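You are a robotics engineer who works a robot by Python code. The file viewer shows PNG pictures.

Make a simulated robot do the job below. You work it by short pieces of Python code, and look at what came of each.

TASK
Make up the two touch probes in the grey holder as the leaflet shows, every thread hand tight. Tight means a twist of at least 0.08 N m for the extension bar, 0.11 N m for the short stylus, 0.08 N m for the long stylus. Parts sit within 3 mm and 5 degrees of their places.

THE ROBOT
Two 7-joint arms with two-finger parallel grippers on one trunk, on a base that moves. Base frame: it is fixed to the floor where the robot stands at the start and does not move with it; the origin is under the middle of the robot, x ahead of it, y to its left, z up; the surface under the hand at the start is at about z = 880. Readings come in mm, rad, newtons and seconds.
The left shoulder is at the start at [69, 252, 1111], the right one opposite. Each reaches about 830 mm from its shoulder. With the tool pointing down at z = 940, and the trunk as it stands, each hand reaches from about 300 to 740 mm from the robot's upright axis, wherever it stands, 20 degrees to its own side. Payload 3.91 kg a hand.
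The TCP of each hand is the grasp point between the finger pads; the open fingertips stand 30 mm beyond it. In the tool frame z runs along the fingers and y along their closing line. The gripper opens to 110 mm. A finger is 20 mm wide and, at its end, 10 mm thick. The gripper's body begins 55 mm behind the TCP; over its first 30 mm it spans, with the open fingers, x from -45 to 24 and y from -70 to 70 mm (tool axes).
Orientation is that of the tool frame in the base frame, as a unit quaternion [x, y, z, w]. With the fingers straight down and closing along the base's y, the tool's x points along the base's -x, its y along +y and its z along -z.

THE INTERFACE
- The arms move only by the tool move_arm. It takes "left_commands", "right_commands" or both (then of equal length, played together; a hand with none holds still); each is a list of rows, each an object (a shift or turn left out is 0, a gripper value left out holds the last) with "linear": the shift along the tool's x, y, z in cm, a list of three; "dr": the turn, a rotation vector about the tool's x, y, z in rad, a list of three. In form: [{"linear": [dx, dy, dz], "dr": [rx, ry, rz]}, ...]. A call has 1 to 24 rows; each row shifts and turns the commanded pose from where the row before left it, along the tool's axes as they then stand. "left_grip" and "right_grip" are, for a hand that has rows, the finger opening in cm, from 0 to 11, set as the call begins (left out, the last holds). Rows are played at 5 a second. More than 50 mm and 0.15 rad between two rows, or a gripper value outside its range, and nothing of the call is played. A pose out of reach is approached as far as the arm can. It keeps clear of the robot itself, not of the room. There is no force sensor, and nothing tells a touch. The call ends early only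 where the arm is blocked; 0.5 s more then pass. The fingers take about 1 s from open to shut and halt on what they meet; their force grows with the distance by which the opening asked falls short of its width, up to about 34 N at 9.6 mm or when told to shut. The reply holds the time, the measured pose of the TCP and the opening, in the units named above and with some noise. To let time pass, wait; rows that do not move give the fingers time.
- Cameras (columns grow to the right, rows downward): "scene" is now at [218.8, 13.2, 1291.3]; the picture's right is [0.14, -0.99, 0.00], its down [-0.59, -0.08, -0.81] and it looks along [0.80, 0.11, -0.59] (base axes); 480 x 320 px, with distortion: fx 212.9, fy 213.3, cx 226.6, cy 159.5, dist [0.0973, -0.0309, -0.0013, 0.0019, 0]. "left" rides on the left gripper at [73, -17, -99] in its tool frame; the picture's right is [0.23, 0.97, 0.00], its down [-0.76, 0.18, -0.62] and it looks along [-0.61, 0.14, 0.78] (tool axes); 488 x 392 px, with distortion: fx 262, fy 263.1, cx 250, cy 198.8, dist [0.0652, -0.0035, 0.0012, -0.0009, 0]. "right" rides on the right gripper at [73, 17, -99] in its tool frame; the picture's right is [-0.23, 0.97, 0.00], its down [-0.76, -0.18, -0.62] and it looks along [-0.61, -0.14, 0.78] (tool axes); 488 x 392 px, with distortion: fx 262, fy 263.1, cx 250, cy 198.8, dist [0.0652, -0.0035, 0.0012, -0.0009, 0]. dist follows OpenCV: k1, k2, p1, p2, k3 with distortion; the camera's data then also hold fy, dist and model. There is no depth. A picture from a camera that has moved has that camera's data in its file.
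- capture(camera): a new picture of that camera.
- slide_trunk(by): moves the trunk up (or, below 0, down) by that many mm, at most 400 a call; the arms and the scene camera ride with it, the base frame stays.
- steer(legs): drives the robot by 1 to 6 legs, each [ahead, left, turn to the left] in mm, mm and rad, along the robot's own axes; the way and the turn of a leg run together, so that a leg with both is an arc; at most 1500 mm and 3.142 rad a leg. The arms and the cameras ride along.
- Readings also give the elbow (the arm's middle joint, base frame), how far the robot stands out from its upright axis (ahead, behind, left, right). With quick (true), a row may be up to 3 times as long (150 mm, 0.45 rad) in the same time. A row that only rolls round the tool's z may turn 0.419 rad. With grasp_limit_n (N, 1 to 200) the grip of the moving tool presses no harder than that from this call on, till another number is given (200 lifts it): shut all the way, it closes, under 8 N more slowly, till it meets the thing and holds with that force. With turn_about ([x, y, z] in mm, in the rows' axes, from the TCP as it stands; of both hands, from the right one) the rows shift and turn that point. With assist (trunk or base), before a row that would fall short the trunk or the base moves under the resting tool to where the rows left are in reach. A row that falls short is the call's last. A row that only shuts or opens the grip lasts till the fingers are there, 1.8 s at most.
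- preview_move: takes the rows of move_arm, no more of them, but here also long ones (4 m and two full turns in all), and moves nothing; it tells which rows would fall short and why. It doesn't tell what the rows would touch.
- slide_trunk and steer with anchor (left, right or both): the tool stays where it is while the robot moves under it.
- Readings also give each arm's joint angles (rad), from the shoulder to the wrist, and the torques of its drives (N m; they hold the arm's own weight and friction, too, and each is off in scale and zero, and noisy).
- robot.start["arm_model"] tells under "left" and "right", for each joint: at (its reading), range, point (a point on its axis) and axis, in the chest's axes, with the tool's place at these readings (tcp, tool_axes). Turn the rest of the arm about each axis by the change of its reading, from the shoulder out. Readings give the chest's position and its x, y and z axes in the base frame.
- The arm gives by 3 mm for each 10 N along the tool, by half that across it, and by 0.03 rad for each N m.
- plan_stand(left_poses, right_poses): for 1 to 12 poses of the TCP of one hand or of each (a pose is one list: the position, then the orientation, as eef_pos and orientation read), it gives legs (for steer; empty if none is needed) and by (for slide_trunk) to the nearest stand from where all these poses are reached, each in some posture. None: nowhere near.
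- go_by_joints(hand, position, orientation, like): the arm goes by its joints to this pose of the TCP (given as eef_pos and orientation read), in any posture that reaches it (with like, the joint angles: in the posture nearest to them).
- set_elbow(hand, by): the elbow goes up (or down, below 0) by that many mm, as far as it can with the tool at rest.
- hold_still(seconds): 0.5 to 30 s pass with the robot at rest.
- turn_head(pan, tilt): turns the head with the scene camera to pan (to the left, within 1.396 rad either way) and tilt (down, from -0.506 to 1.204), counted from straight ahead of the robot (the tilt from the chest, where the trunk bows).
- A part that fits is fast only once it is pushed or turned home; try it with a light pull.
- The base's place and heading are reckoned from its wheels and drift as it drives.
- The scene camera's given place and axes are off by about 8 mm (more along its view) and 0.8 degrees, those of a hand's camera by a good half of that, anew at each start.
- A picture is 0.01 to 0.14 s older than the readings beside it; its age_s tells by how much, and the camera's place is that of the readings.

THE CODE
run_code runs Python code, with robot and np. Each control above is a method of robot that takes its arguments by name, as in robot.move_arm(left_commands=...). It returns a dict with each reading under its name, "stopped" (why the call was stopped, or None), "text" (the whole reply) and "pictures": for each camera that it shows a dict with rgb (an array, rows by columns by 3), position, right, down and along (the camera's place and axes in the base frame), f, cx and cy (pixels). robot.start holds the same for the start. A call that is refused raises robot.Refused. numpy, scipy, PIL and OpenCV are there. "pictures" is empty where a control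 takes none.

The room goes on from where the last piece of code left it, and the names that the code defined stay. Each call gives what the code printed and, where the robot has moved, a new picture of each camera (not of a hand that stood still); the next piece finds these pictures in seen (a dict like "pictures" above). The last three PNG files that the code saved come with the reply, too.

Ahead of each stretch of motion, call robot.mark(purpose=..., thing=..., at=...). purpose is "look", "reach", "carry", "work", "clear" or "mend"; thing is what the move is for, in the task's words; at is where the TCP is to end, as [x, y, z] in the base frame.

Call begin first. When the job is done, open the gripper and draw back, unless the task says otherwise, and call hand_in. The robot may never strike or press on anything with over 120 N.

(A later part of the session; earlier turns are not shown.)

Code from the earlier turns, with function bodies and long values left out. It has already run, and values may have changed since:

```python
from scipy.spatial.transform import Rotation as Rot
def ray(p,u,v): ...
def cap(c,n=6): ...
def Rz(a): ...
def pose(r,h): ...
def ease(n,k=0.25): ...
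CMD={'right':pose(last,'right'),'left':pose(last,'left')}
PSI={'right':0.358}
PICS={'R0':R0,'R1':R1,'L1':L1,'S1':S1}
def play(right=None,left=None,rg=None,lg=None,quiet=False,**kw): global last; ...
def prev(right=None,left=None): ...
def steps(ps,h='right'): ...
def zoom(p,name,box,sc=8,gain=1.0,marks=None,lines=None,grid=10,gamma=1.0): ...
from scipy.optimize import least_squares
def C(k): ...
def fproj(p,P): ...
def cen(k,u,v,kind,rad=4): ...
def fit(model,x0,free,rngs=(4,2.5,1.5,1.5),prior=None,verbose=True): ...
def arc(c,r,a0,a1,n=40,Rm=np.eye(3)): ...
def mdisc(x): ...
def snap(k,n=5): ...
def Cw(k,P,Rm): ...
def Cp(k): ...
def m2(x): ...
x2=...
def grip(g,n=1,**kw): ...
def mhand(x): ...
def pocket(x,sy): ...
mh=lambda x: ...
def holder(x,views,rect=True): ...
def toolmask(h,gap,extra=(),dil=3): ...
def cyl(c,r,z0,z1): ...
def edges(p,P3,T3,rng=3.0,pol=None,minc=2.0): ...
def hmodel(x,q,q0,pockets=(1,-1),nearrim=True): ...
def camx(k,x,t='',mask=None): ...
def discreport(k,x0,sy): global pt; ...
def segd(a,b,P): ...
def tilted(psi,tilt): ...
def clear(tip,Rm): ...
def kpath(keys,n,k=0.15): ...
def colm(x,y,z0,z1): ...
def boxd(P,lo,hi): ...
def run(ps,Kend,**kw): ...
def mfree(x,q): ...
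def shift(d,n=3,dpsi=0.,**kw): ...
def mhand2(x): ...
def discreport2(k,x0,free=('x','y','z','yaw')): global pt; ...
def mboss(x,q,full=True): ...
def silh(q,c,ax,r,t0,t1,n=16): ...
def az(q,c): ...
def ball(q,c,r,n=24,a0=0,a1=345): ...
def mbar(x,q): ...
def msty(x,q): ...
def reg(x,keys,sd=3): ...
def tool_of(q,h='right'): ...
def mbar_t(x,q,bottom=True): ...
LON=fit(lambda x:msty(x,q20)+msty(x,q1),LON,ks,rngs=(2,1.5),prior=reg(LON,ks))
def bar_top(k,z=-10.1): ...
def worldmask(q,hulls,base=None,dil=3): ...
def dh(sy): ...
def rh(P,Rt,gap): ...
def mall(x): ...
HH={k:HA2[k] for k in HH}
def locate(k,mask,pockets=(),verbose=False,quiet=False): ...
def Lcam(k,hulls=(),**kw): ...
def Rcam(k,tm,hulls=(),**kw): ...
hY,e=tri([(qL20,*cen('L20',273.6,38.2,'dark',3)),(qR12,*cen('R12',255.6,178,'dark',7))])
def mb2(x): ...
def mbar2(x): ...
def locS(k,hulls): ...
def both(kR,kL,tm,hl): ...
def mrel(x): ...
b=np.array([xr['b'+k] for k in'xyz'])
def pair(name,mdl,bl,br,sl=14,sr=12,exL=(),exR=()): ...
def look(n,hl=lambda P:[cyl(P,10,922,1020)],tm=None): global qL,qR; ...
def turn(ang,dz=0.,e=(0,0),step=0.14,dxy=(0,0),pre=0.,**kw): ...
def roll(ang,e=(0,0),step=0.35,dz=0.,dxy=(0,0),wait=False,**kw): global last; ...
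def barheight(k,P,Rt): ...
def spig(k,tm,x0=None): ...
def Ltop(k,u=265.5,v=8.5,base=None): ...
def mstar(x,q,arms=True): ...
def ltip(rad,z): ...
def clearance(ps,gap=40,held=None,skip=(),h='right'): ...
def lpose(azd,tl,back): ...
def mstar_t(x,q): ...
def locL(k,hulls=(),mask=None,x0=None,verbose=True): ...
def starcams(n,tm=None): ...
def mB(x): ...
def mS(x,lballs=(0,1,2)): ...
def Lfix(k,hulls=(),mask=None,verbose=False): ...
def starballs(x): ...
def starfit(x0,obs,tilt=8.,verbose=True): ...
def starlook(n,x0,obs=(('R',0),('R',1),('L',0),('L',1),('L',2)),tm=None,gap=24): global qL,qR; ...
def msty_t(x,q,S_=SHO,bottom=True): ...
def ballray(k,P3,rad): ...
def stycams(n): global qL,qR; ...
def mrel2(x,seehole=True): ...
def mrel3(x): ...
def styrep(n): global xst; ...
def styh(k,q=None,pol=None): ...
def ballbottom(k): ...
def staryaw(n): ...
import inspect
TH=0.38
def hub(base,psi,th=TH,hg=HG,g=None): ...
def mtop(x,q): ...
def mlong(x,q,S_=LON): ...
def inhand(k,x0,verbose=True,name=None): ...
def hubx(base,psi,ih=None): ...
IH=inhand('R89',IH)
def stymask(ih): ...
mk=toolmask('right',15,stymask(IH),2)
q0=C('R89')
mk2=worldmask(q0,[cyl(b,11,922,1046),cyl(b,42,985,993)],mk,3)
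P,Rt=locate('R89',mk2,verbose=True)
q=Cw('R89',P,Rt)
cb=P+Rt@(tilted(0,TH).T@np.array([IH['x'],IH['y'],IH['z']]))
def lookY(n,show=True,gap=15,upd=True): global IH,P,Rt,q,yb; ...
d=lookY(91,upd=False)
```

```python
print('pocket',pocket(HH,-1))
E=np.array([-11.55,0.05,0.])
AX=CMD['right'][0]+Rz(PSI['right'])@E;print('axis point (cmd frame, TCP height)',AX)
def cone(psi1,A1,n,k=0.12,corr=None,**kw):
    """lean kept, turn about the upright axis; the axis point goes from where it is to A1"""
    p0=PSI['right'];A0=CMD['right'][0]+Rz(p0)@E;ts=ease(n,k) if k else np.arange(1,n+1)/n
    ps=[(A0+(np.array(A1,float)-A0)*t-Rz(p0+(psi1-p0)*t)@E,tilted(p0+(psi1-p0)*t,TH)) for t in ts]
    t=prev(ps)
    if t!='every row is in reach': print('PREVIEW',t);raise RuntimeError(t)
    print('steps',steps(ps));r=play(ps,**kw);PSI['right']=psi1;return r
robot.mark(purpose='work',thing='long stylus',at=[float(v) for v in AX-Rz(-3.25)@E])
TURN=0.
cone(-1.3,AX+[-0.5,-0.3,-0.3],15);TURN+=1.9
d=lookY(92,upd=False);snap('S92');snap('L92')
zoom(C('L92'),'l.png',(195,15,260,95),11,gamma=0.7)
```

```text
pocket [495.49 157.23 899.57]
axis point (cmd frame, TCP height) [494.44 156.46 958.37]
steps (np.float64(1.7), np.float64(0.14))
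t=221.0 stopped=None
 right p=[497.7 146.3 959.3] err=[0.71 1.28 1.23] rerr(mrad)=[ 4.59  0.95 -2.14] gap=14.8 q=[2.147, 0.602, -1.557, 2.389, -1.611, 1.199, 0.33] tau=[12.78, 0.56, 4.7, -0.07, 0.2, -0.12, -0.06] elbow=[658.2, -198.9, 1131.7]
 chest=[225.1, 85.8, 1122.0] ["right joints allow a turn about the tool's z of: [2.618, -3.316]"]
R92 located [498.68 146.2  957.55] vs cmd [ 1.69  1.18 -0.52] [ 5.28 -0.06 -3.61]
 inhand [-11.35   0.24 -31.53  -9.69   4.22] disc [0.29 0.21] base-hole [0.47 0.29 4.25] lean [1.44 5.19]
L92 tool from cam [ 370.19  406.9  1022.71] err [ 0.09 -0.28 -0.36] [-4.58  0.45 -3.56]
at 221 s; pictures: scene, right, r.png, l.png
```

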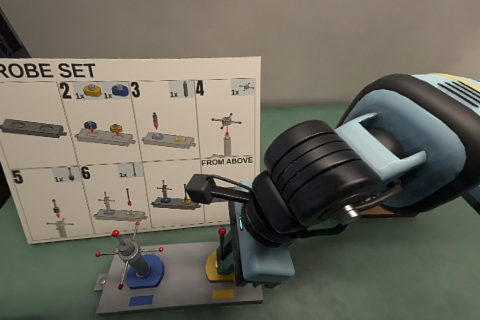

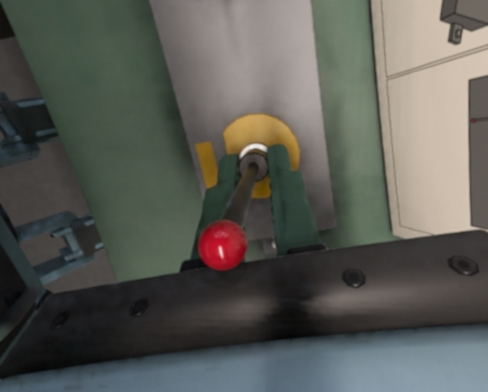

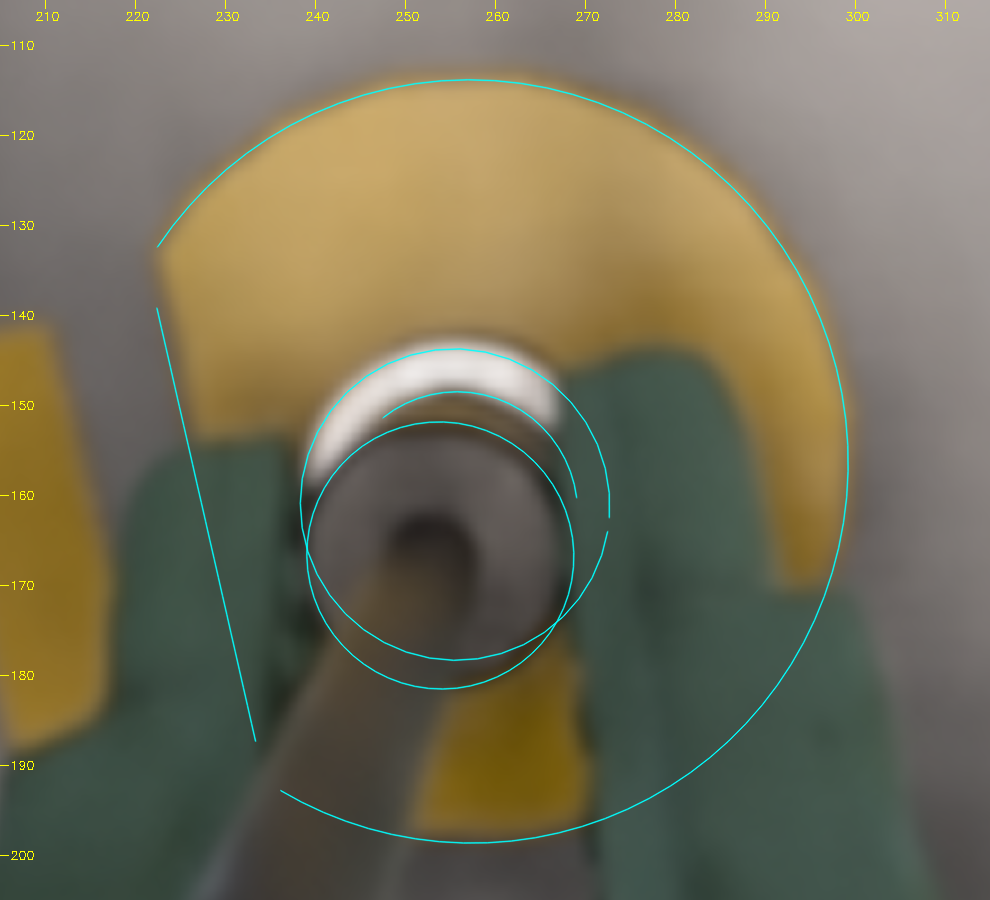

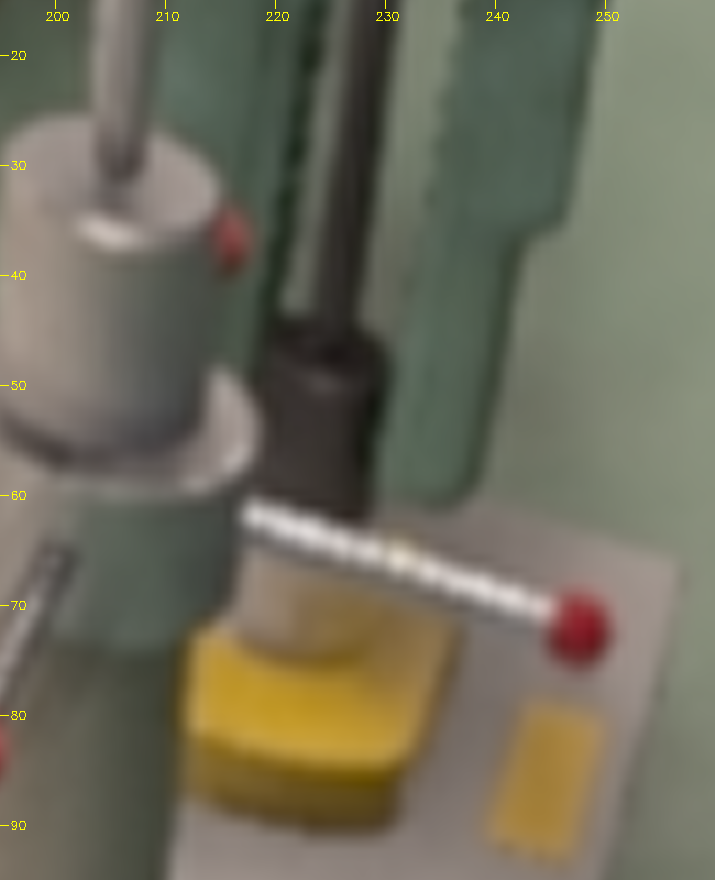

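```python
AX=CMD['right'][0]+Rz(PSI['right'])@E
cone(-3.25,AX+[-0.1,-0.1,-0.25],15);TURN+=1.95
d=lookY(93,upd=False);snap('S93');snap('L93')
zoom(C('L93'),'l.png',(150,0,310,120),6,gamma=0.7)
```

```text
steps (np.float64(1.7), np.float64(0.144))
t=224.2 stopped=None
 right p=[483.4 159.6 957.3] err=[ 1.03  2.24 -0.52] rerr(mrad)=[ 1.69 -5.06  2.81] gap=14.8 q=[2.306, 0.113, -1.644, 2.279, -1.621, 1.717, 2.613] tau=[12.4, 1.71, 5.03, -1.27, 0.27, 0.03, -0.17] elbow=[637.6, -36.2, 1189.0]
 chest=[224.3, 85.4, 1122.6] ["right joints allow a turn about the tool's z of: [0.349, -5.585]"]
R93 located [483.98 158.74 957.08] vs cmd [ 1.61  1.38 -0.75] [ 1.19 -5.79  3.97]
 inhand [-11.44   0.38 -32.18  -9.49  -1.7 ] disc [0.09 0.69] base-hole [ 0.26 -0.35  3.13] lean [ 3.82 -0.49]
L93 tool from cam [ 370.25  406.88 1022.52] err [ 0.14 -0.31 -0.54] [-4.8   0.86 -3.61]
at 224 s; pictures: scene, right, r.png, l.png
```

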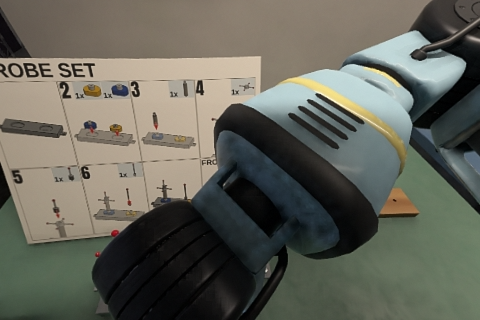

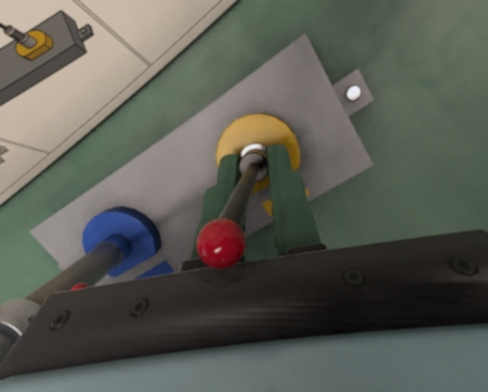

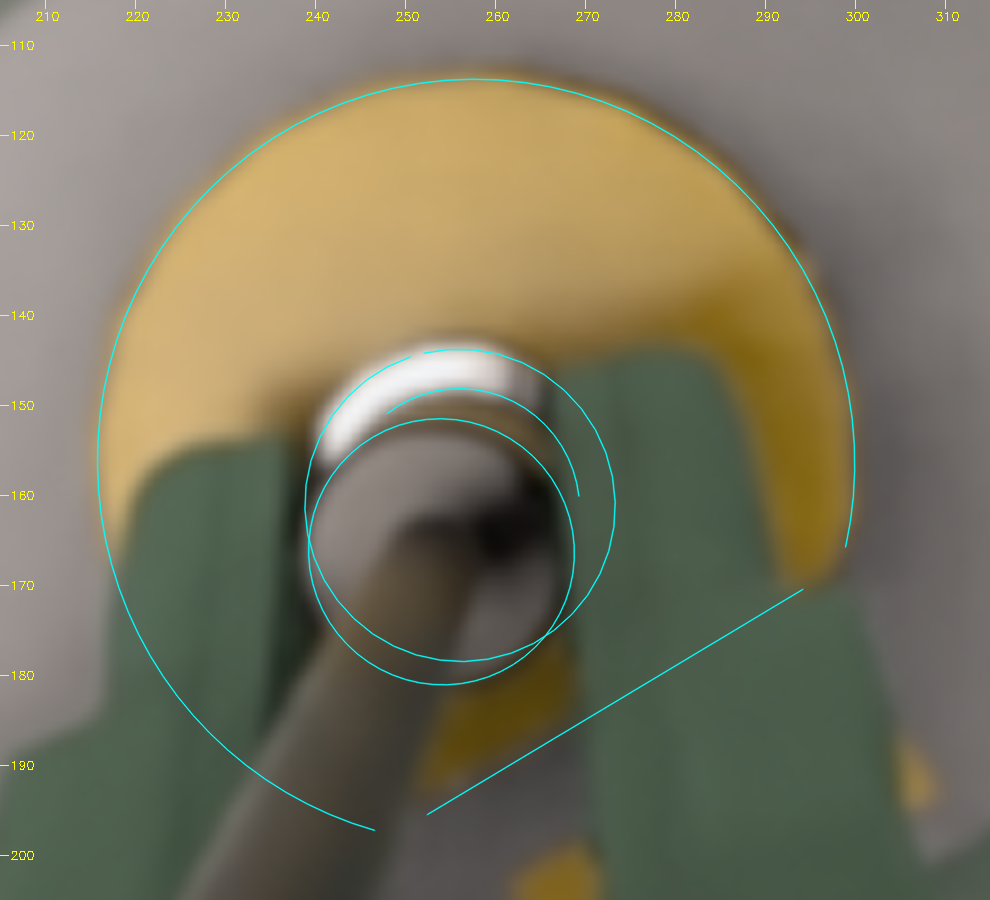

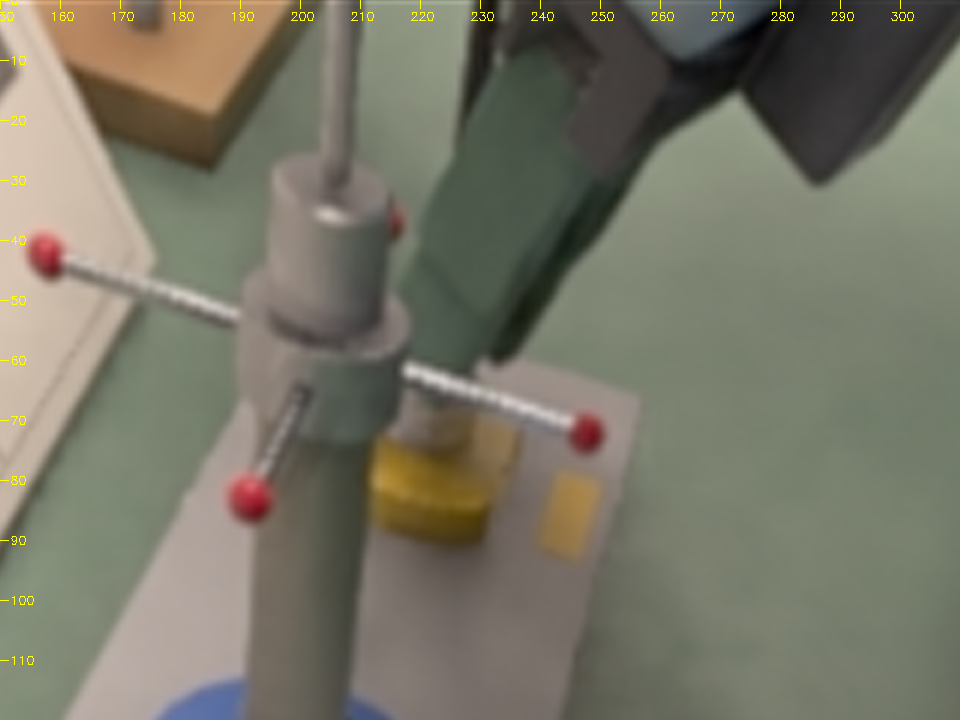

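```python
grip(27,grasp_limit_n=200)
d=lookY(94,upd=False,gap=27)
snap('L94');zoom(C('L94'),'l.png',(150,0,310,120),6,gamma=0.7)
```

```text
t=225.0 stopped=None
 right p=[482.1 159.7 957.1] err=[-0.27  2.34 -0.72] rerr(mrad)=[ 2.45 -5.1  -1.11] gap=26.6 q=[2.304, 0.112, -1.648, 2.279, -1.623, 1.717, 2.616] tau=[12.4, 2.53, 5.57, -1.02, 0.01, 0.3, -0.17] elbow=[637.6, -36.2, 1189.0]
 chest=[224.4, 85.4, 1122.5] ["right joints allow a turn about the tool's z of: [0.349, -5.585]"]
R94 located [484.04 158.63 955.85] vs cmd [ 1.67  1.26 -1.97] [ 2.37 -4.74  1.39]
 inhand [-11.76  -0.63 -31.06  -6.48   5.83] disc [0.3  0.92] base-hole [0.49 0.26 3.01] lean [ 1.08 -8.86]
L94 tool from cam [ 370.3   406.81 1022.7 ] err [ 0.19 -0.37 -0.37] [-4.46  0.37 -3.63]
at 225 s; pictures: scene, right, r.png, l.png
```

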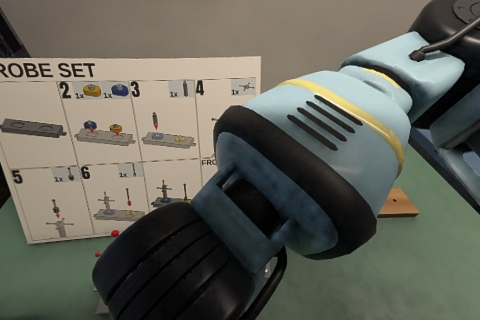

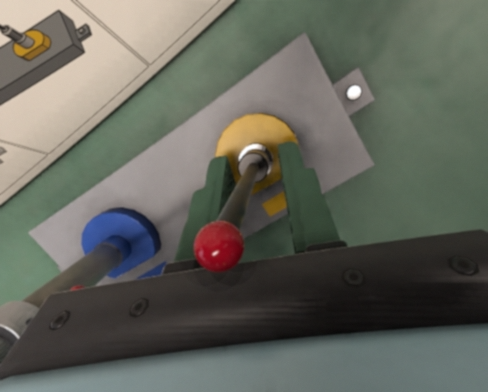

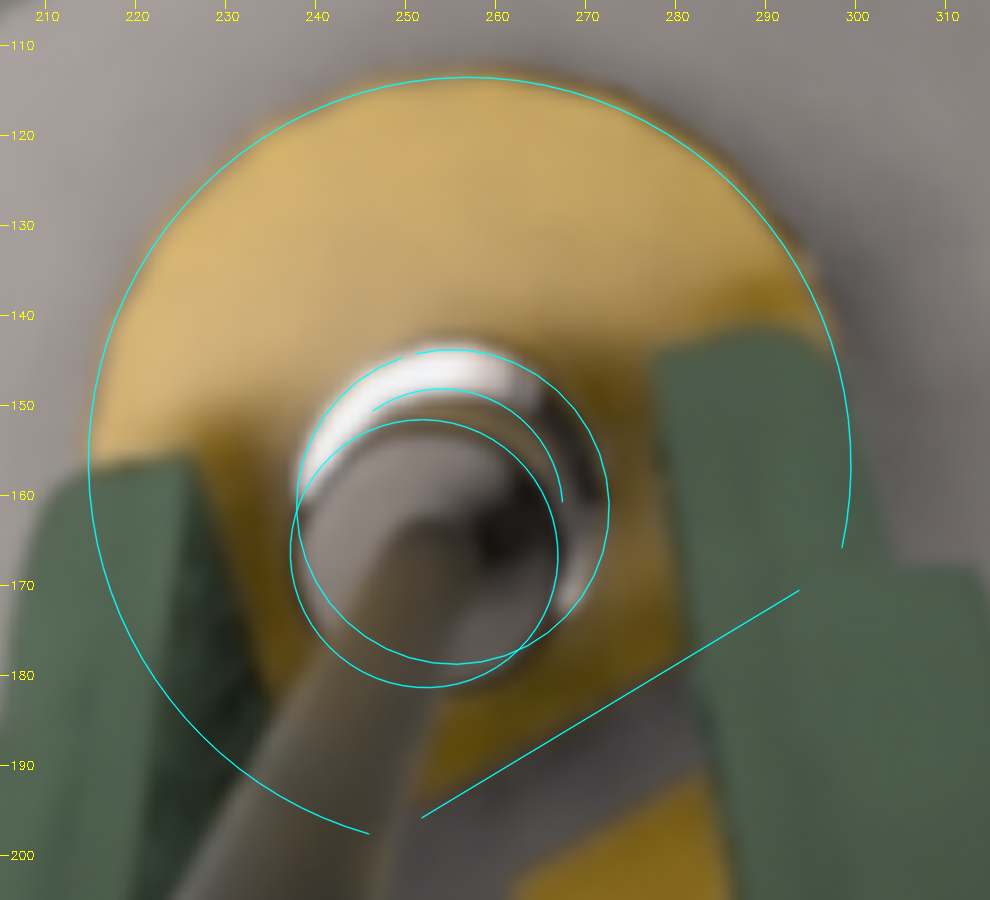

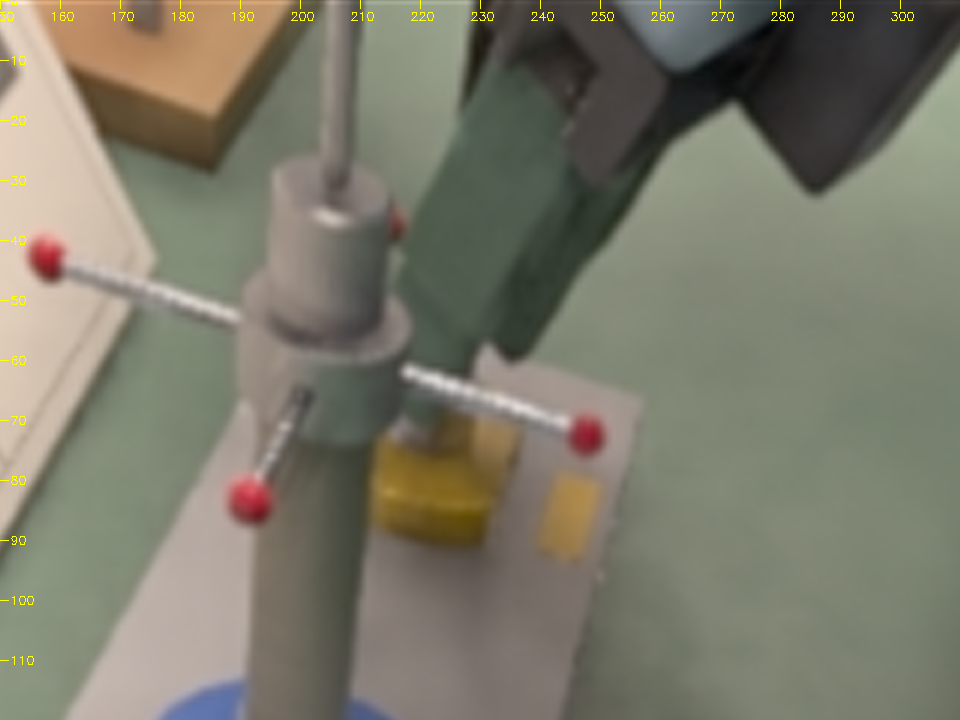

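```python
PA,PB=0.45,-3.12
A_top=np.array([494.0,156.6,959.2]);A_end=np.array([493.9,155.9,957.8])
robot.mark(purpose='reach',thing='long stylus',at=[float(v) for v in A_top-Rz(PA)@E])
cone(PA,A_top,17,k=0.2,quick=True)
d=lookY(95,upd=False,gap=27)
```

```text
steps (np.float64(3.0), np.float64(0.259))
t=228.8 stopped=None
 right p=[507.3 164.2 958.4] err=[ 2.88  2.62 -0.8 ] rerr(mrad)=[2.53 0.48 1.44] gap=26.6 q=[2.114, 0.316, -1.525, 1.923, -1.14, 1.627, -1.609] tau=[15.63, 0.51, 6.98, -0.25, 0.56, -0.02, -0.06] elbow=[660.6, -99.5, 1118.4]
 chest=[225.0, 85.6, 1118.0] ["right joints allow a turn about the tool's z of: [5.236, -1.396]"]
R95 located [506.95 162.8  957.38] vs cmd [ 2.53  1.22 -1.82] [-1.17  3.12  0.86]
 inhand [-12.37   0.43 -33.24  -0.85   2.08] disc [0.52 0.86] base-hole [-0.16  0.01  2.35] lean [1.45 2.68]
at 229 s; pictures: scene, right, r.png
```

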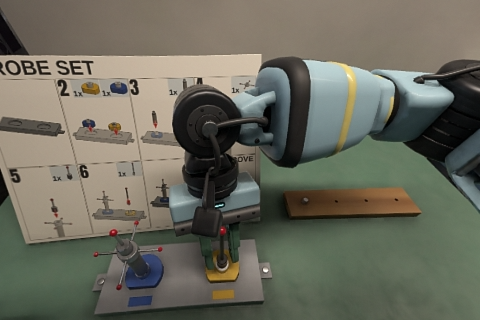

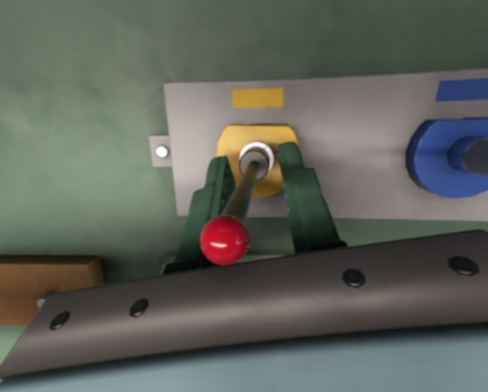

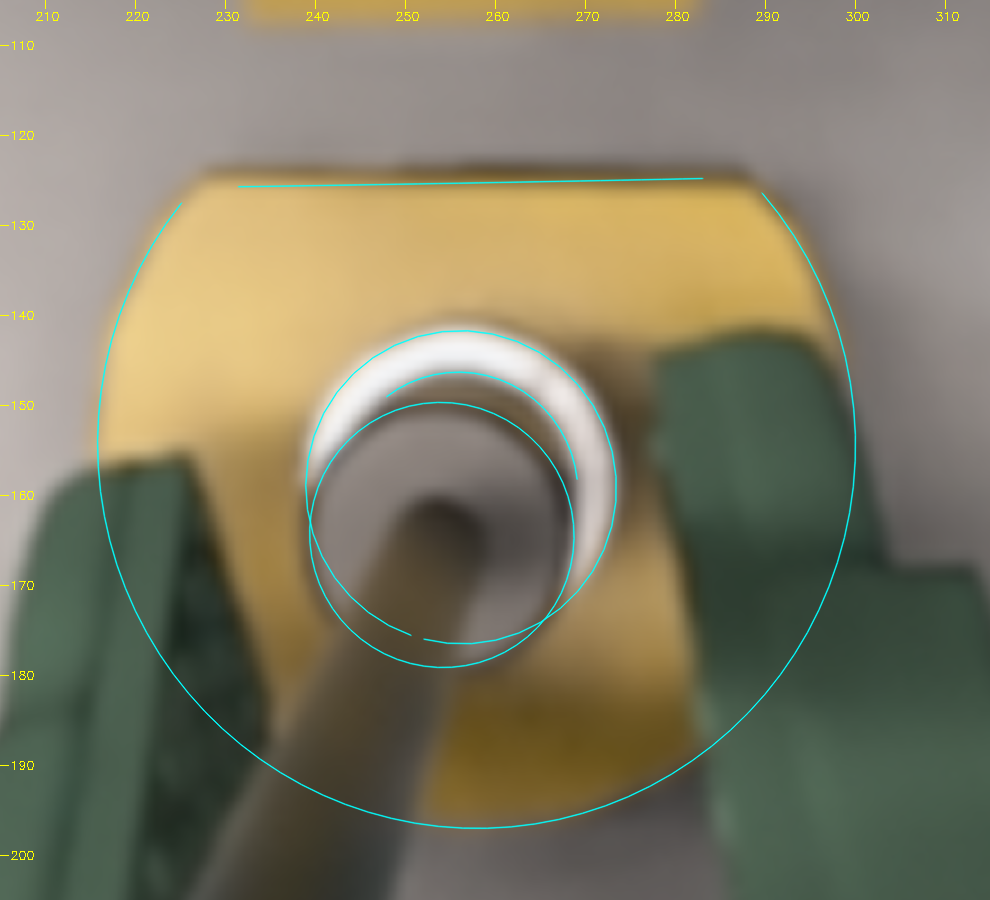

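```python
E2=np.array([-12.3,0.05,0.])
def stroke(psi1=PB,pre=1.0,As=(494.0,156.6),Ae=(493.9,155.9),E_=E2,**kw):
    global TURN
    p0=PSI['right'];n=int(np.ceil((p0-psi1)/0.1495));z0=CMD['right'][0][2];ps=[];A0=(CMD['right'][0]+Rz(p0)@E_)[:2]
    for i in range(1,n+1):
        a=p0+(psi1-p0)*i/n;t=(PA-a)/(PA-PB);u=min(1,i/3)
        A=np.array(As)+(np.array(Ae)-As)*min(1,t*1.6);A=A0+(A-A0)*u
        ps.append((np.r_[A,z0-pre*u-0.7*(p0-a)/2/np.pi]-Rz(a)@E_,tilted(a,TH)))
    t=prev(ps)
    if t!='every row is in reach': print('PREVIEW',t);raise RuntimeError(t)
    r=play(ps,**kw);PSI['right']=psi1;TURN+=p0-psi1;return r
def j7(n=8):
    v=[]
    for i in range(n):
        r=robot.capture(camera='scene')
        if 'right_joint torques' not in r: return list(r.keys())
        v.append(r['right_joint torques'][6])
    return np.round(np.mean(v),3),v
robot.mark(purpose='work',thing='long stylus',at=[float(v) for v in A_end-Rz(PB)@E2])
grip(0,grasp_limit_n=22,quiet=True)
stroke();print('turned',TURN,j7())
IH['x']=-12.3
d=lookY(96,upd=False)
```

```text
t=235.4 stopped=None
 right p=[481.6 156.5 957.5] err=[-0.    0.82 -0.3 ] rerr(mrad)=[  7.36 -10.4    4.24] gap=14.6 q=[2.309, 0.134, -1.644, 2.323, -1.665, 1.695, 2.508] tau=[10.92, 1.74, 3.88, -1.15, 0.34, -0.56, -0.13] elbow=[638.3, -44.8, 1189.8]
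 chest=[223.8, 84.7, 1120.6] ["right joints allow a turn about the tool's z of: [0.524, -5.411]"]
turned 7.42 ['stopped', 'text', 'taken', 'pictures']
R96 located [482.98 157.05 956.53] vs cmd [ 1.37  1.37 -1.27] [  6.61 -10.57   4.55]
 inhand [-12.24   0.37 -31.53 -13.43  -1.94] disc [0.06 0.6 ] base-hole [ 0.34 -0.27  3.3 ] lean [ 2.81 -4.34]
at 235 s; pictures: scene, right, r.png
```

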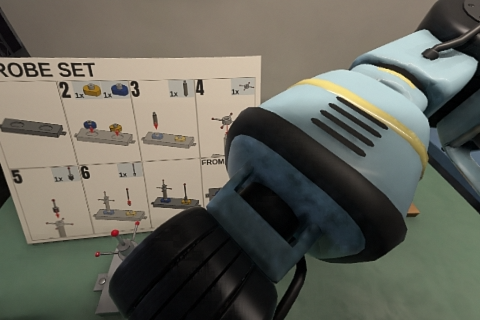

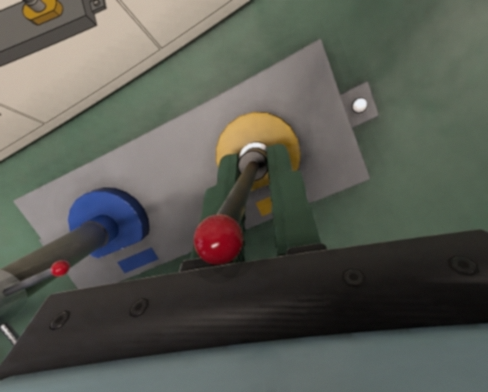

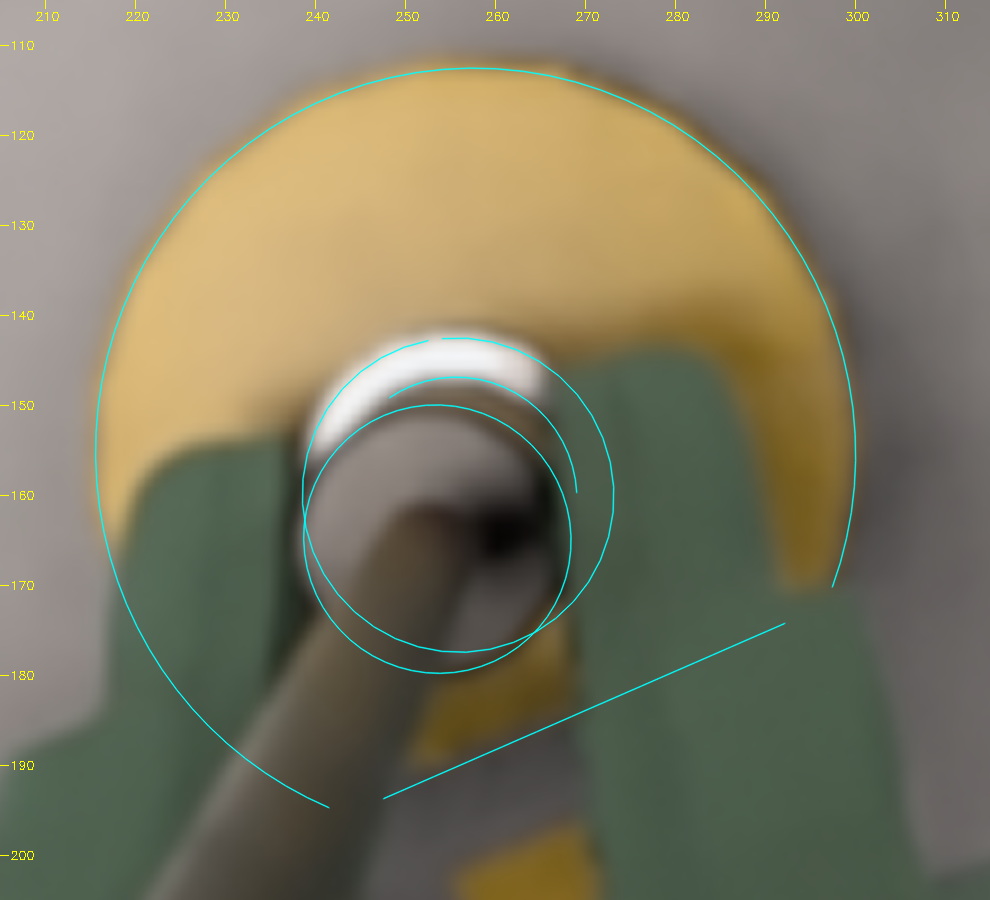

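```python
def back(psi=PA,n=16):
    robot.mark(purpose='reach',thing='long stylus',at=[float(v) for v in A_top-Rz(psi)@E])
    r=grip(27,grasp_limit_n=200,quiet=True);print(' released: rerr',Rot.from_matrix(pose(r,'right')[1]@CMD['right'][1].T).as_rotvec()*1000,'j7',r['right_joint torques'][6])
    return cone(psi,A_top,n,k=0.2,quick=True)
back()
d=lookY(97,upd=False,gap=27)
```

```text
released: rerr [-2.17 -2.27  0.38] j7 -0.19
steps (np.float64(3.1), np.float64(0.266))
t=239.7 stopped=None
 right p=[506.1 162.3 957.7] err=[ 1.68  0.72 -1.5 ] rerr(mrad)=[0.32 6.4  7.74] gap=26.8 q=[2.1, 0.314, -1.541, 1.923, -1.148, 1.616, -1.618] tau=[16.51, 0.99, 7.23, -0.11, 0.69, -0.01, -0.16] elbow=[658.0, -101.6, 1122.0]
 chest=[225.2, 84.9, 1123.2] ["right joints allow a turn about the tool's z of: [5.061, -1.396]"]
R97 located [505.48 162.63 956.13] vs cmd [ 1.06  1.06 -3.07] [-0.51  6.66  5.2 ]
 inhand [-11.02  -0.21 -31.46  -9.38   7.09] disc [0.47 0.75] base-hole [-0.16 -0.05  2.9 ] lean [-4.88  2.78]
at 240 s; pictures: scene, right, r.png
```

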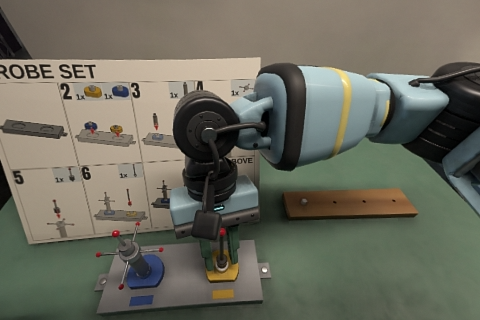

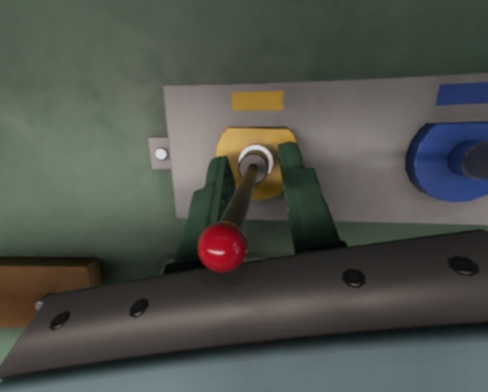

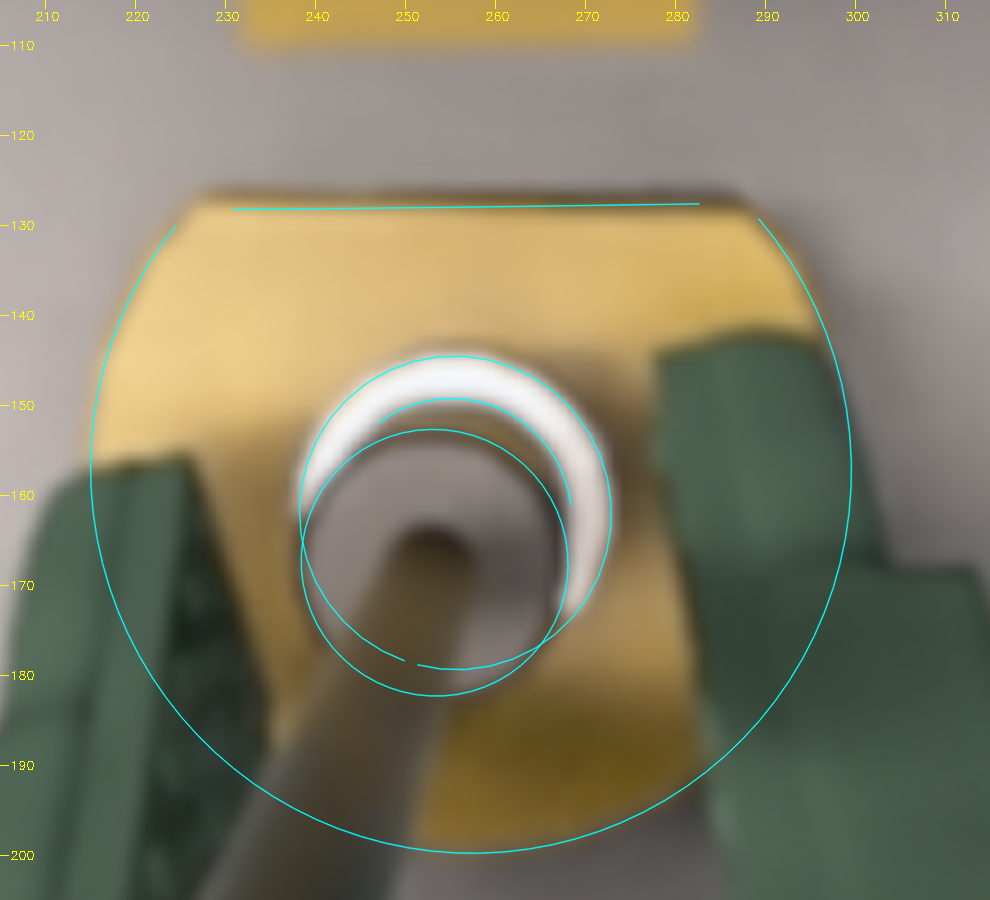

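```python
from scipy.ndimage import map_coordinates
def ballfit(k,rb=4.9):
    q=Cw(k,np.zeros(3),tilted(0,TH));a=np.asarray(PICS[k]['rgb'],float);lin=(a/255)**2.2
    c=cen(k,222,244,'red',31);r0=24.3
    for it in range(3):
        pts=[]
        for t in np.radians(np.arange(0,360,4)):
            dv=np.array([np.cos(t),np.sin(t)]);s=np.arange(-3.5,3.51,0.25);X=c+(r0+s)[:,None]*dv
            pr=np.stack([map_coordinates(a[...,i],[X[:,1],X[:,0]],order=3,prefilter=False) for i in range(3)],1)
            m=pr[:,0]-pr[:,1];g=-np.gradient(m)
            if m[0]-m[-1]<25: continue
            i=np.argmax(g);w=np.clip(g-0.4*g[i],0,None);pts.append(c+(r0+(w*s).sum()/w.sum())*dv)
        pts=np.array(pts);D=np.array([ray(q,*p_)[1] for p_ in pts])
        def f(v):
            u=np.array([v[0],v[1],-1.]);u/=np.linalg.norm(u);return (np.arccos(D@u)-v[2])*262
        u0=D.mean(0);so=least_squares(f,[u0[0]/-u0[2],u0[1]/-u0[2],0.09],loss='cauchy',f_scale=0.2);v=so.x
        u=np.array([v[0],v[1],-1.]);u/=np.linalg.norm(u);c=fproj(q,q['position']+u*50)[0];r0=np.median(np.linalg.norm(pts-c,axis=1))
    return q['position']+u*rb/np.sin(v[2]),np.median(np.abs(so.fun))
for n,zt in((88,0),(89,971.79),(90,963.55),(91,957.87),(92,957.55),(93,957.08),(94,955.85),(95,957.38),(96,956.53),(97,956.13)):
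    B,e=ballfit('R%d'%n);print(n,B,round(e,2),'base over boss',round(zt+B[2]-LON['H']-hY[2],2))
```

```text
88 [-10.57  -0.3   70.33] 0.15 base over boss -956.59
89 [-10.1   -0.8   69.49] 0.14 base over boss 14.37
90 [-10.16  -0.76  69.61] 0.13 base over boss 6.24
91 [-10.2   -0.83  69.64] 0.16 base over boss 0.59
92 [-10.89  -0.25  70.68] 0.09 base over boss 1.32
93 [-11.4   -0.48  70.79] 0.14 base over boss 0.95
94 [-11.52  -0.59  72.16] 0.15 base over boss 1.09
95 [-11.3   -0.17  69.39] 0.13 base over boss -0.15
96 [-12.43  -0.82  70.7 ] 0.18 base over boss 0.32
97 [-10.19  -0.79  70.13] 0.24 base over boss -0.65
at 240 s; pictures: none, as the robot has not moved
```

```python
A_top[2]=959.7;NP=98
def hgt(n):
    B,e=ballfit('R%d'%n);h=P[2]+B[2]-LON['H']-hY[2];print('   height index',round(h,2),'ball in hand',B);return h
def meas_in(n):
    global IH
    IH=inhand('R%d'%n,IH,verbose=False);return np.array([IH['x'],0.05,0.])
def fwd(n,psi1=PB,f=22):
    E_=meas_in(n);robot.mark(purpose='work',thing='long stylus',at=[float(v) for v in A_end-Rz(psi1)@E_])
    grip(0,grasp_limit_n=f,quiet=True);r=stroke(psi1,E_=E_);print('TURN',round(TURN,2),'j7',r['right_joint torques'][6]);return r
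fwd(97);lookY(98,False,upd=False);hgt(98)
back();lookY(99,False,upd=False,gap=27);hgt(99)
fwd(99);lookY(100,True,upd=False);hgt(100)
```

```text
t=245.9 stopped=None
 right p=[484.1 157.4 957.7] err=[ 1.22  1.69 -0.1 ] rerr(mrad)=[ 3.37 -4.17  3.47] gap=14.7 q=[2.334, 0.141, -1.655, 2.32, -1.649, 1.67, 2.498] tau=[11.39, 1.8, 3.79, -0.88, 0.54, 0.07, -0.15] elbow=[640.3, -47.7, 1191.5]
 chest=[224.9, 84.3, 1118.9] ["right joints allow a turn about the tool's z of: [0.524, -5.411]"]
TURN 10.99 j7 -0.15
R98 located [484.89 156.74 955.75] vs cmd [ 2.01  1.03 -2.05] [ 3.92 -3.79  6.44]
 inhand [-10.83   0.19 -31.51 -12.79   1.75] disc [0.23 0.25] base-hole [ 0.45 -0.16  2.45] lean [ 9.06 -5.32]
   height index -0.01 ball in hand [-10.98  -0.43  71.15]
 released: rerr [1.72 1.7  1.15] j7 -0.09
steps (np.float64(3.1), np.float64(0.266))
t=250.2 stopped=None
 right p=[504.7 162.2 957.4] err=[ 0.28  0.62 -2.3 ] rerr(mrad)=[-0.35  2.22 10.19] gap=26.8 q=[2.11, 0.314, -1.548, 1.927, -1.143, 1.611, -1.618] tau=[16.2, 0.78, 6.98, -0.06, 0.64, -0.01, -0.09] elbow=[661.1, -102.8, 1127.4]
 chest=[224.3, 84.8, 1121.8] ["right joints allow a turn about the tool's z of: [5.061, -1.396]"]
R99 located [504.78 162.21 956.28] vs cmd [ 0.36  0.63 -3.42] [-4.27  3.48  6.92]
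 inhand [-10.28  -0.24 -31.51  -9.07   5.8 ] disc [0.6  0.45] base-hole [-0.21 -0.01  2.99] lean [-7.23  5.48]
   height index -1.08 ball in hand [-9.04 -1.18 69.56]
t=256.6 stopped=None
 right p=[484.2 157.2 956.8] err=[ 0.58  1.47 -1.5 ] rerr(mrad)=[ 2.62 -4.56  7.43] gap=14.9 q=[2.363, 0.141, -1.674, 2.321, -1.639, 1.639, 2.496] tau=[12.62, 2.11, 5.28, -1.08, 0.21, 0.5, -0.15] elbow=[636.2, -49.8, 1201.0]
 chest=[225.9, 85.1, 1119.6] ["right joints allow a turn about the tool's z of: [0.524, -5.411]"]
TURN 14.56 j7 -0.15
R100 located [485.68 156.51 955.82] vs cmd [ 2.06  0.78 -2.48] [ 3.43 -5.61  8.65]
 inhand [-10.    -0.03 -31.77 -12.23   4.38] disc [ 0.19 -0.02] base-hole [0.51 0.08 2.28] lean [ 6.76 -7.47]
   height index -0.16 ball in hand [-10.09  -0.34  70.94]
at 257 s; pictures: scene, right, r.png
```

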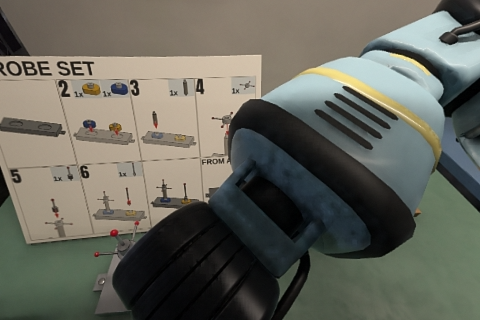

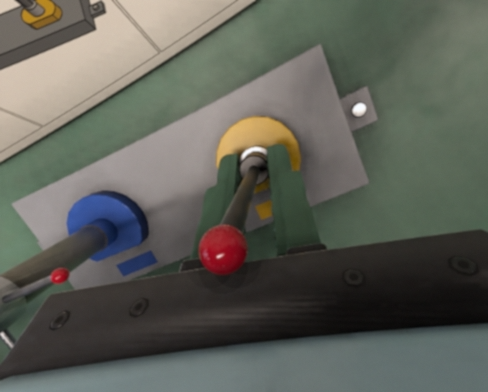

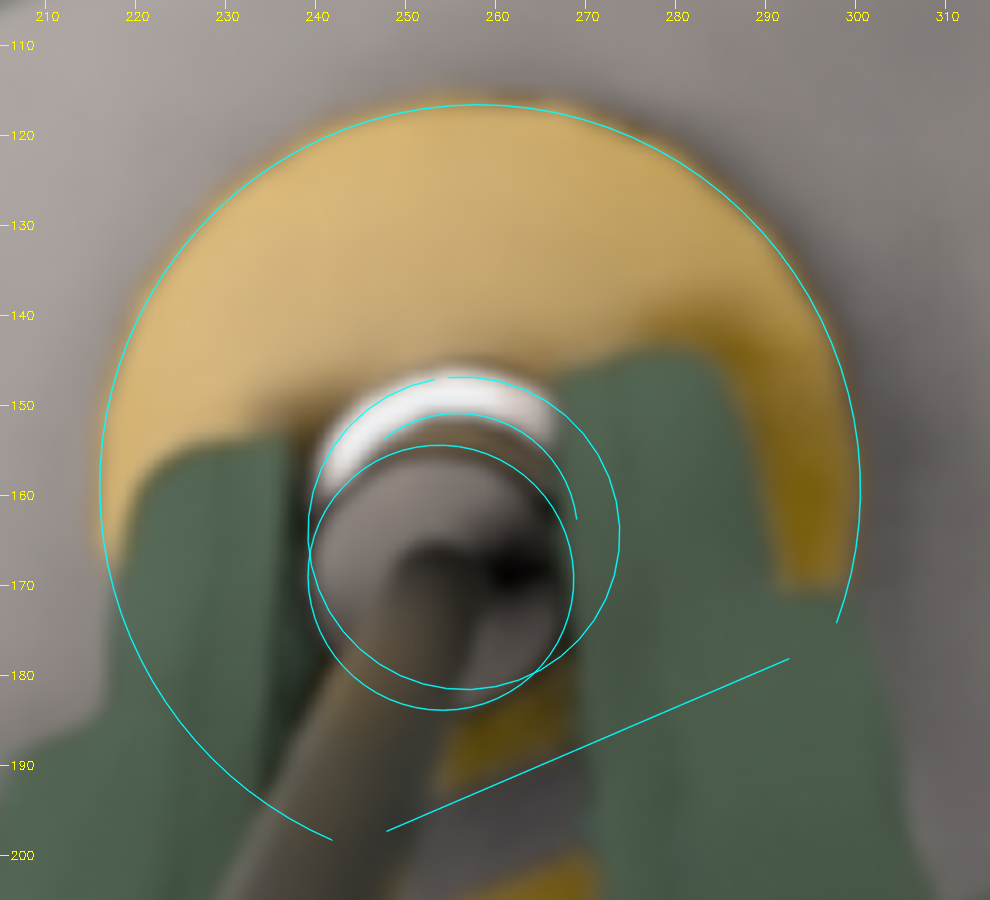

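```python
def resync(du,dv,dz,dpsi=0.):
    PSI['right']+=dpsi;CMD['right']=(CMD['right'][0]+Rz(PSI['right'])@np.array([du,dv,0])+[0,0,dz],tilted(PSI['right'],TH))
resync(-0.65,0.55,-1.8,0.006);A_top[2]=958.6
back();lookY(101,False,upd=False,gap=27);hgt(101)
fwd(101);lookY(102,False,upd=False);hgt(102)
back();lookY(103,True,upd=False,gap=27);hgt(103)
```

```text
 released: rerr [ 4.91 -0.21 -0.17] j7 -0.12
steps (np.float64(3.1), np.float64(0.265))
t=260.6 stopped=None
 right p=[505.  163.  959.3] err=[0.58 1.42 0.7 ] rerr(mrad)=[ 4.31  6.93 -3.38] gap=26.9 q=[2.128, 0.318, -1.553, 1.927, -1.127, 1.597, -1.614] tau=[15.61, 1.01, 6.82, -0.19, 0.71, 0.06, -0.19] elbow=[659.1, -102.1, 1126.1]
 chest=[224.8, 85.2, 1120.7] ["right joints allow a turn about the tool's z of: [4.887, -1.396]"]
R101 located [505.18 163.03 957.59] vs cmd [ 0.76  1.45 -1.01] [-0.86  8.17 -7.52]
 inhand [-10.71  -1.12 -34.84  -5.67   3.75] disc [0.6  0.24] base-hole [-0.07  0.28  1.  ] lean [1.44 1.79]
   height index -1.77 ball in hand [-10.01  -1.68  67.56]
t=266.9 stopped=None
 right p=[482.9 158.6 958. ] err=[-0.29  2.88  0.8 ] rerr(mrad)=[ 4.84 -0.23 -4.37] gap=14.6 q=[2.374, 0.134, -1.686, 2.316, -1.632, 1.621, 2.505] tau=[10.29, 1.56, 4.35, -0.84, 0.41, -0.39, -0.07] elbow=[634.6, -46.3, 1205.0]
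 chest=[224.8, 85.0, 1120.5] ["right joints allow a turn about the tool's z of: [0.524, -5.411]"]
TURN 18.13 j7 -0.07
R102 located [484.57 157.24 956.89] vs cmd [ 1.38  1.52 -0.32] [ 4.78 -2.08 -0.61]
 inhand [-10.45   0.27 -33.52  -7.67  -1.82] disc [-0.25  0.55] base-hole [ 0.19 -0.09  1.56] lean [ 5.55 -2.8 ]
   height index -0.79 ball in hand [-10.12  -0.64  69.24]
 released: rerr [6.86 1.76 6.21] j7 -0.18
steps (np.float64(3.1), np.float64(0.266))
t=271.4 stopped=None
 right p=[503.8 164.5 957.3] err=[-0.62  2.92 -1.3 ] rerr(mrad)=[-0.63  3.78 -0.27] gap=27.0 q=[2.15, 0.312, -1.562, 1.925, -1.117, 1.592, -1.614] tau=[15.46, 1.35, 6.91, -0.77, 0.52, -0.17, -0.06] elbow=[661.5, -104.9, 1130.0]
 chest=[226.0, 85.2, 1117.6] ["right joints allow a turn about the tool's z of: [4.887, -1.396]"]
R103 located [504.52 163.94 956.61] vs cmd [ 0.1   2.36 -1.99] [-4.09  4.04 -1.44]
 inhand [-10.8   -1.23 -34.07  -4.2    0.65] disc [0.2  0.97] base-hole [-0.18  0.15  0.77] lean [-0.02  2.85]
   height index -1.78 ball in hand [-10.04  -2.07  68.52]
at 271 s; pictures: scene, right, r.png
```

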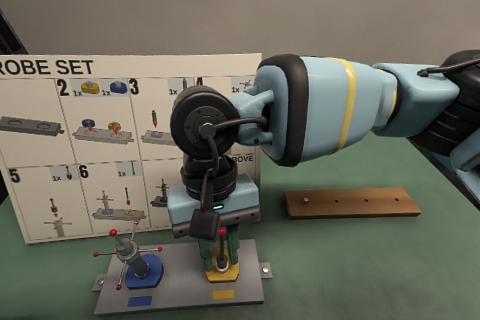

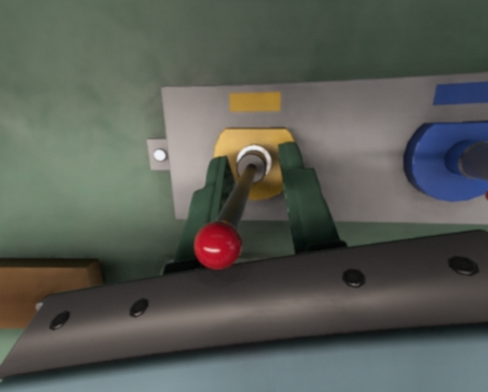

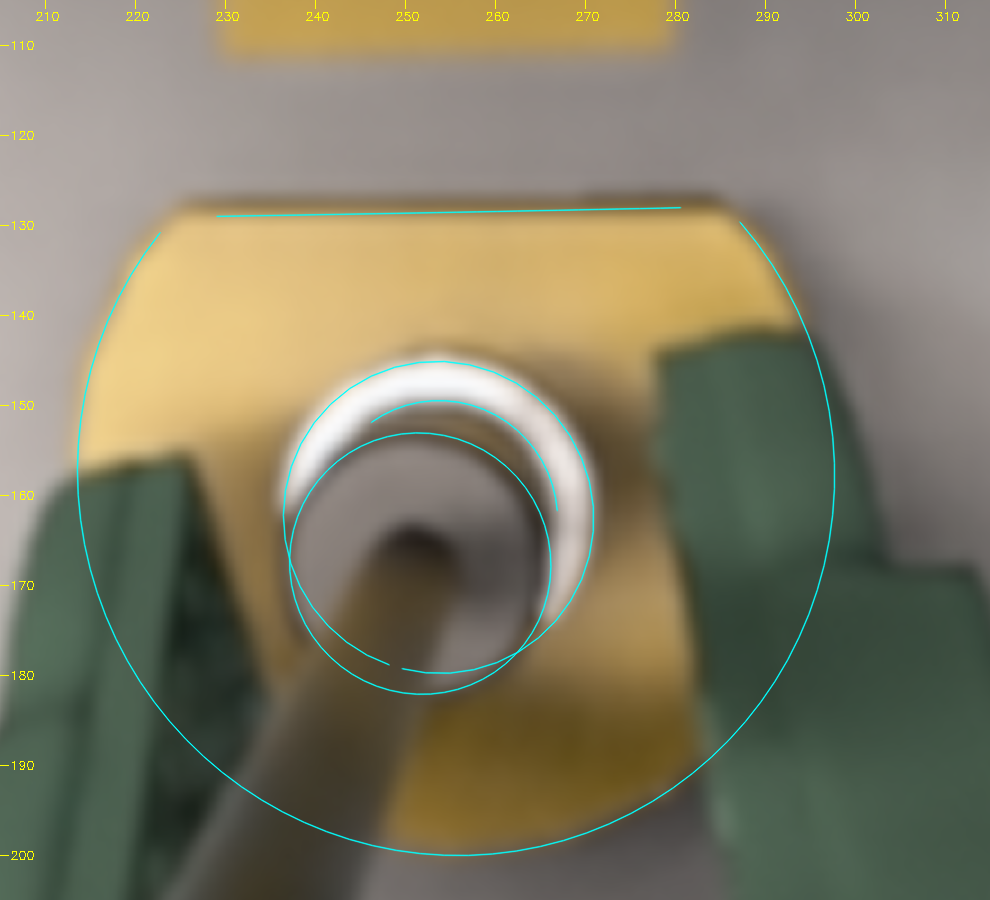

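```python
def fwd(n,psi1=PB,f=22,Ae=(494.0,155.7),pre=1.0):
    E_=meas_in(n);dy=IH['y']-0.3;robot.mark(purpose='work',thing='long stylus',at=[float(v) for v in A_end-Rz(psi1)@E_])
    Pn=CMD['right'][0]+(Rz(PSI['right'])@[0,dy,0] if abs(dy)>0.4 else 0)
    if abs(dy)>0.4: play([(Pn,CMD['right'][1])],quiet=True)
    grip(0,grasp_limit_n=f,quiet=True)
    As=(Pn+Rz(PSI['right'])@E_)[:2];As=0.6*As+0.4*np.array([494.0,156.4]);print('dy',round(dy,2),'E',E_,'As',As)
    r=stroke(psi1,pre=pre,E_=E_,As=As,Ae=Ae);print('TURN',round(TURN,2),'j7',r['right_joint torques'][6]);return r
fwd(103);lookY(104,True,upd=False);hgt(104)
```

```text
dy -1.53 E [-10.8    0.05   0.  ] As [494.8  155.89]
t=278.2 stopped=None
 right p=[483.3 156.7 958. ] err=[0.1  1.18 0.8 ] rerr(mrad)=[ 1.76 -2.22  1.14] gap=14.7 q=[2.381, 0.129, -1.703, 2.314, -1.635, 1.606, 2.506] tau=[10.72, 0.45, 5.72, -1.13, 0.38, -0.65, -0.08] elbow=[631.3, -45.2, 1211.8]
 chest=[224.4, 84.7, 1123.3] ["right joints allow a turn about the tool's z of: [0.524, -5.411]"]
TURN 21.7 j7 -0.08
R104 located [484.8  157.31 956.03] vs cmd [ 1.6   1.79 -1.17] [ 1.13 -3.16  4.38]
 inhand [-10.65  -0.91 -33.01  -6.99  11.68] disc [-0.38  0.48] base-hole [0.76 1.17 1.22] lean [  4.13 -12.63]
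   height index -1.32 ball in hand [-10.15  -0.49  69.56]
at 278 s; pictures: scene, right, r.png
```

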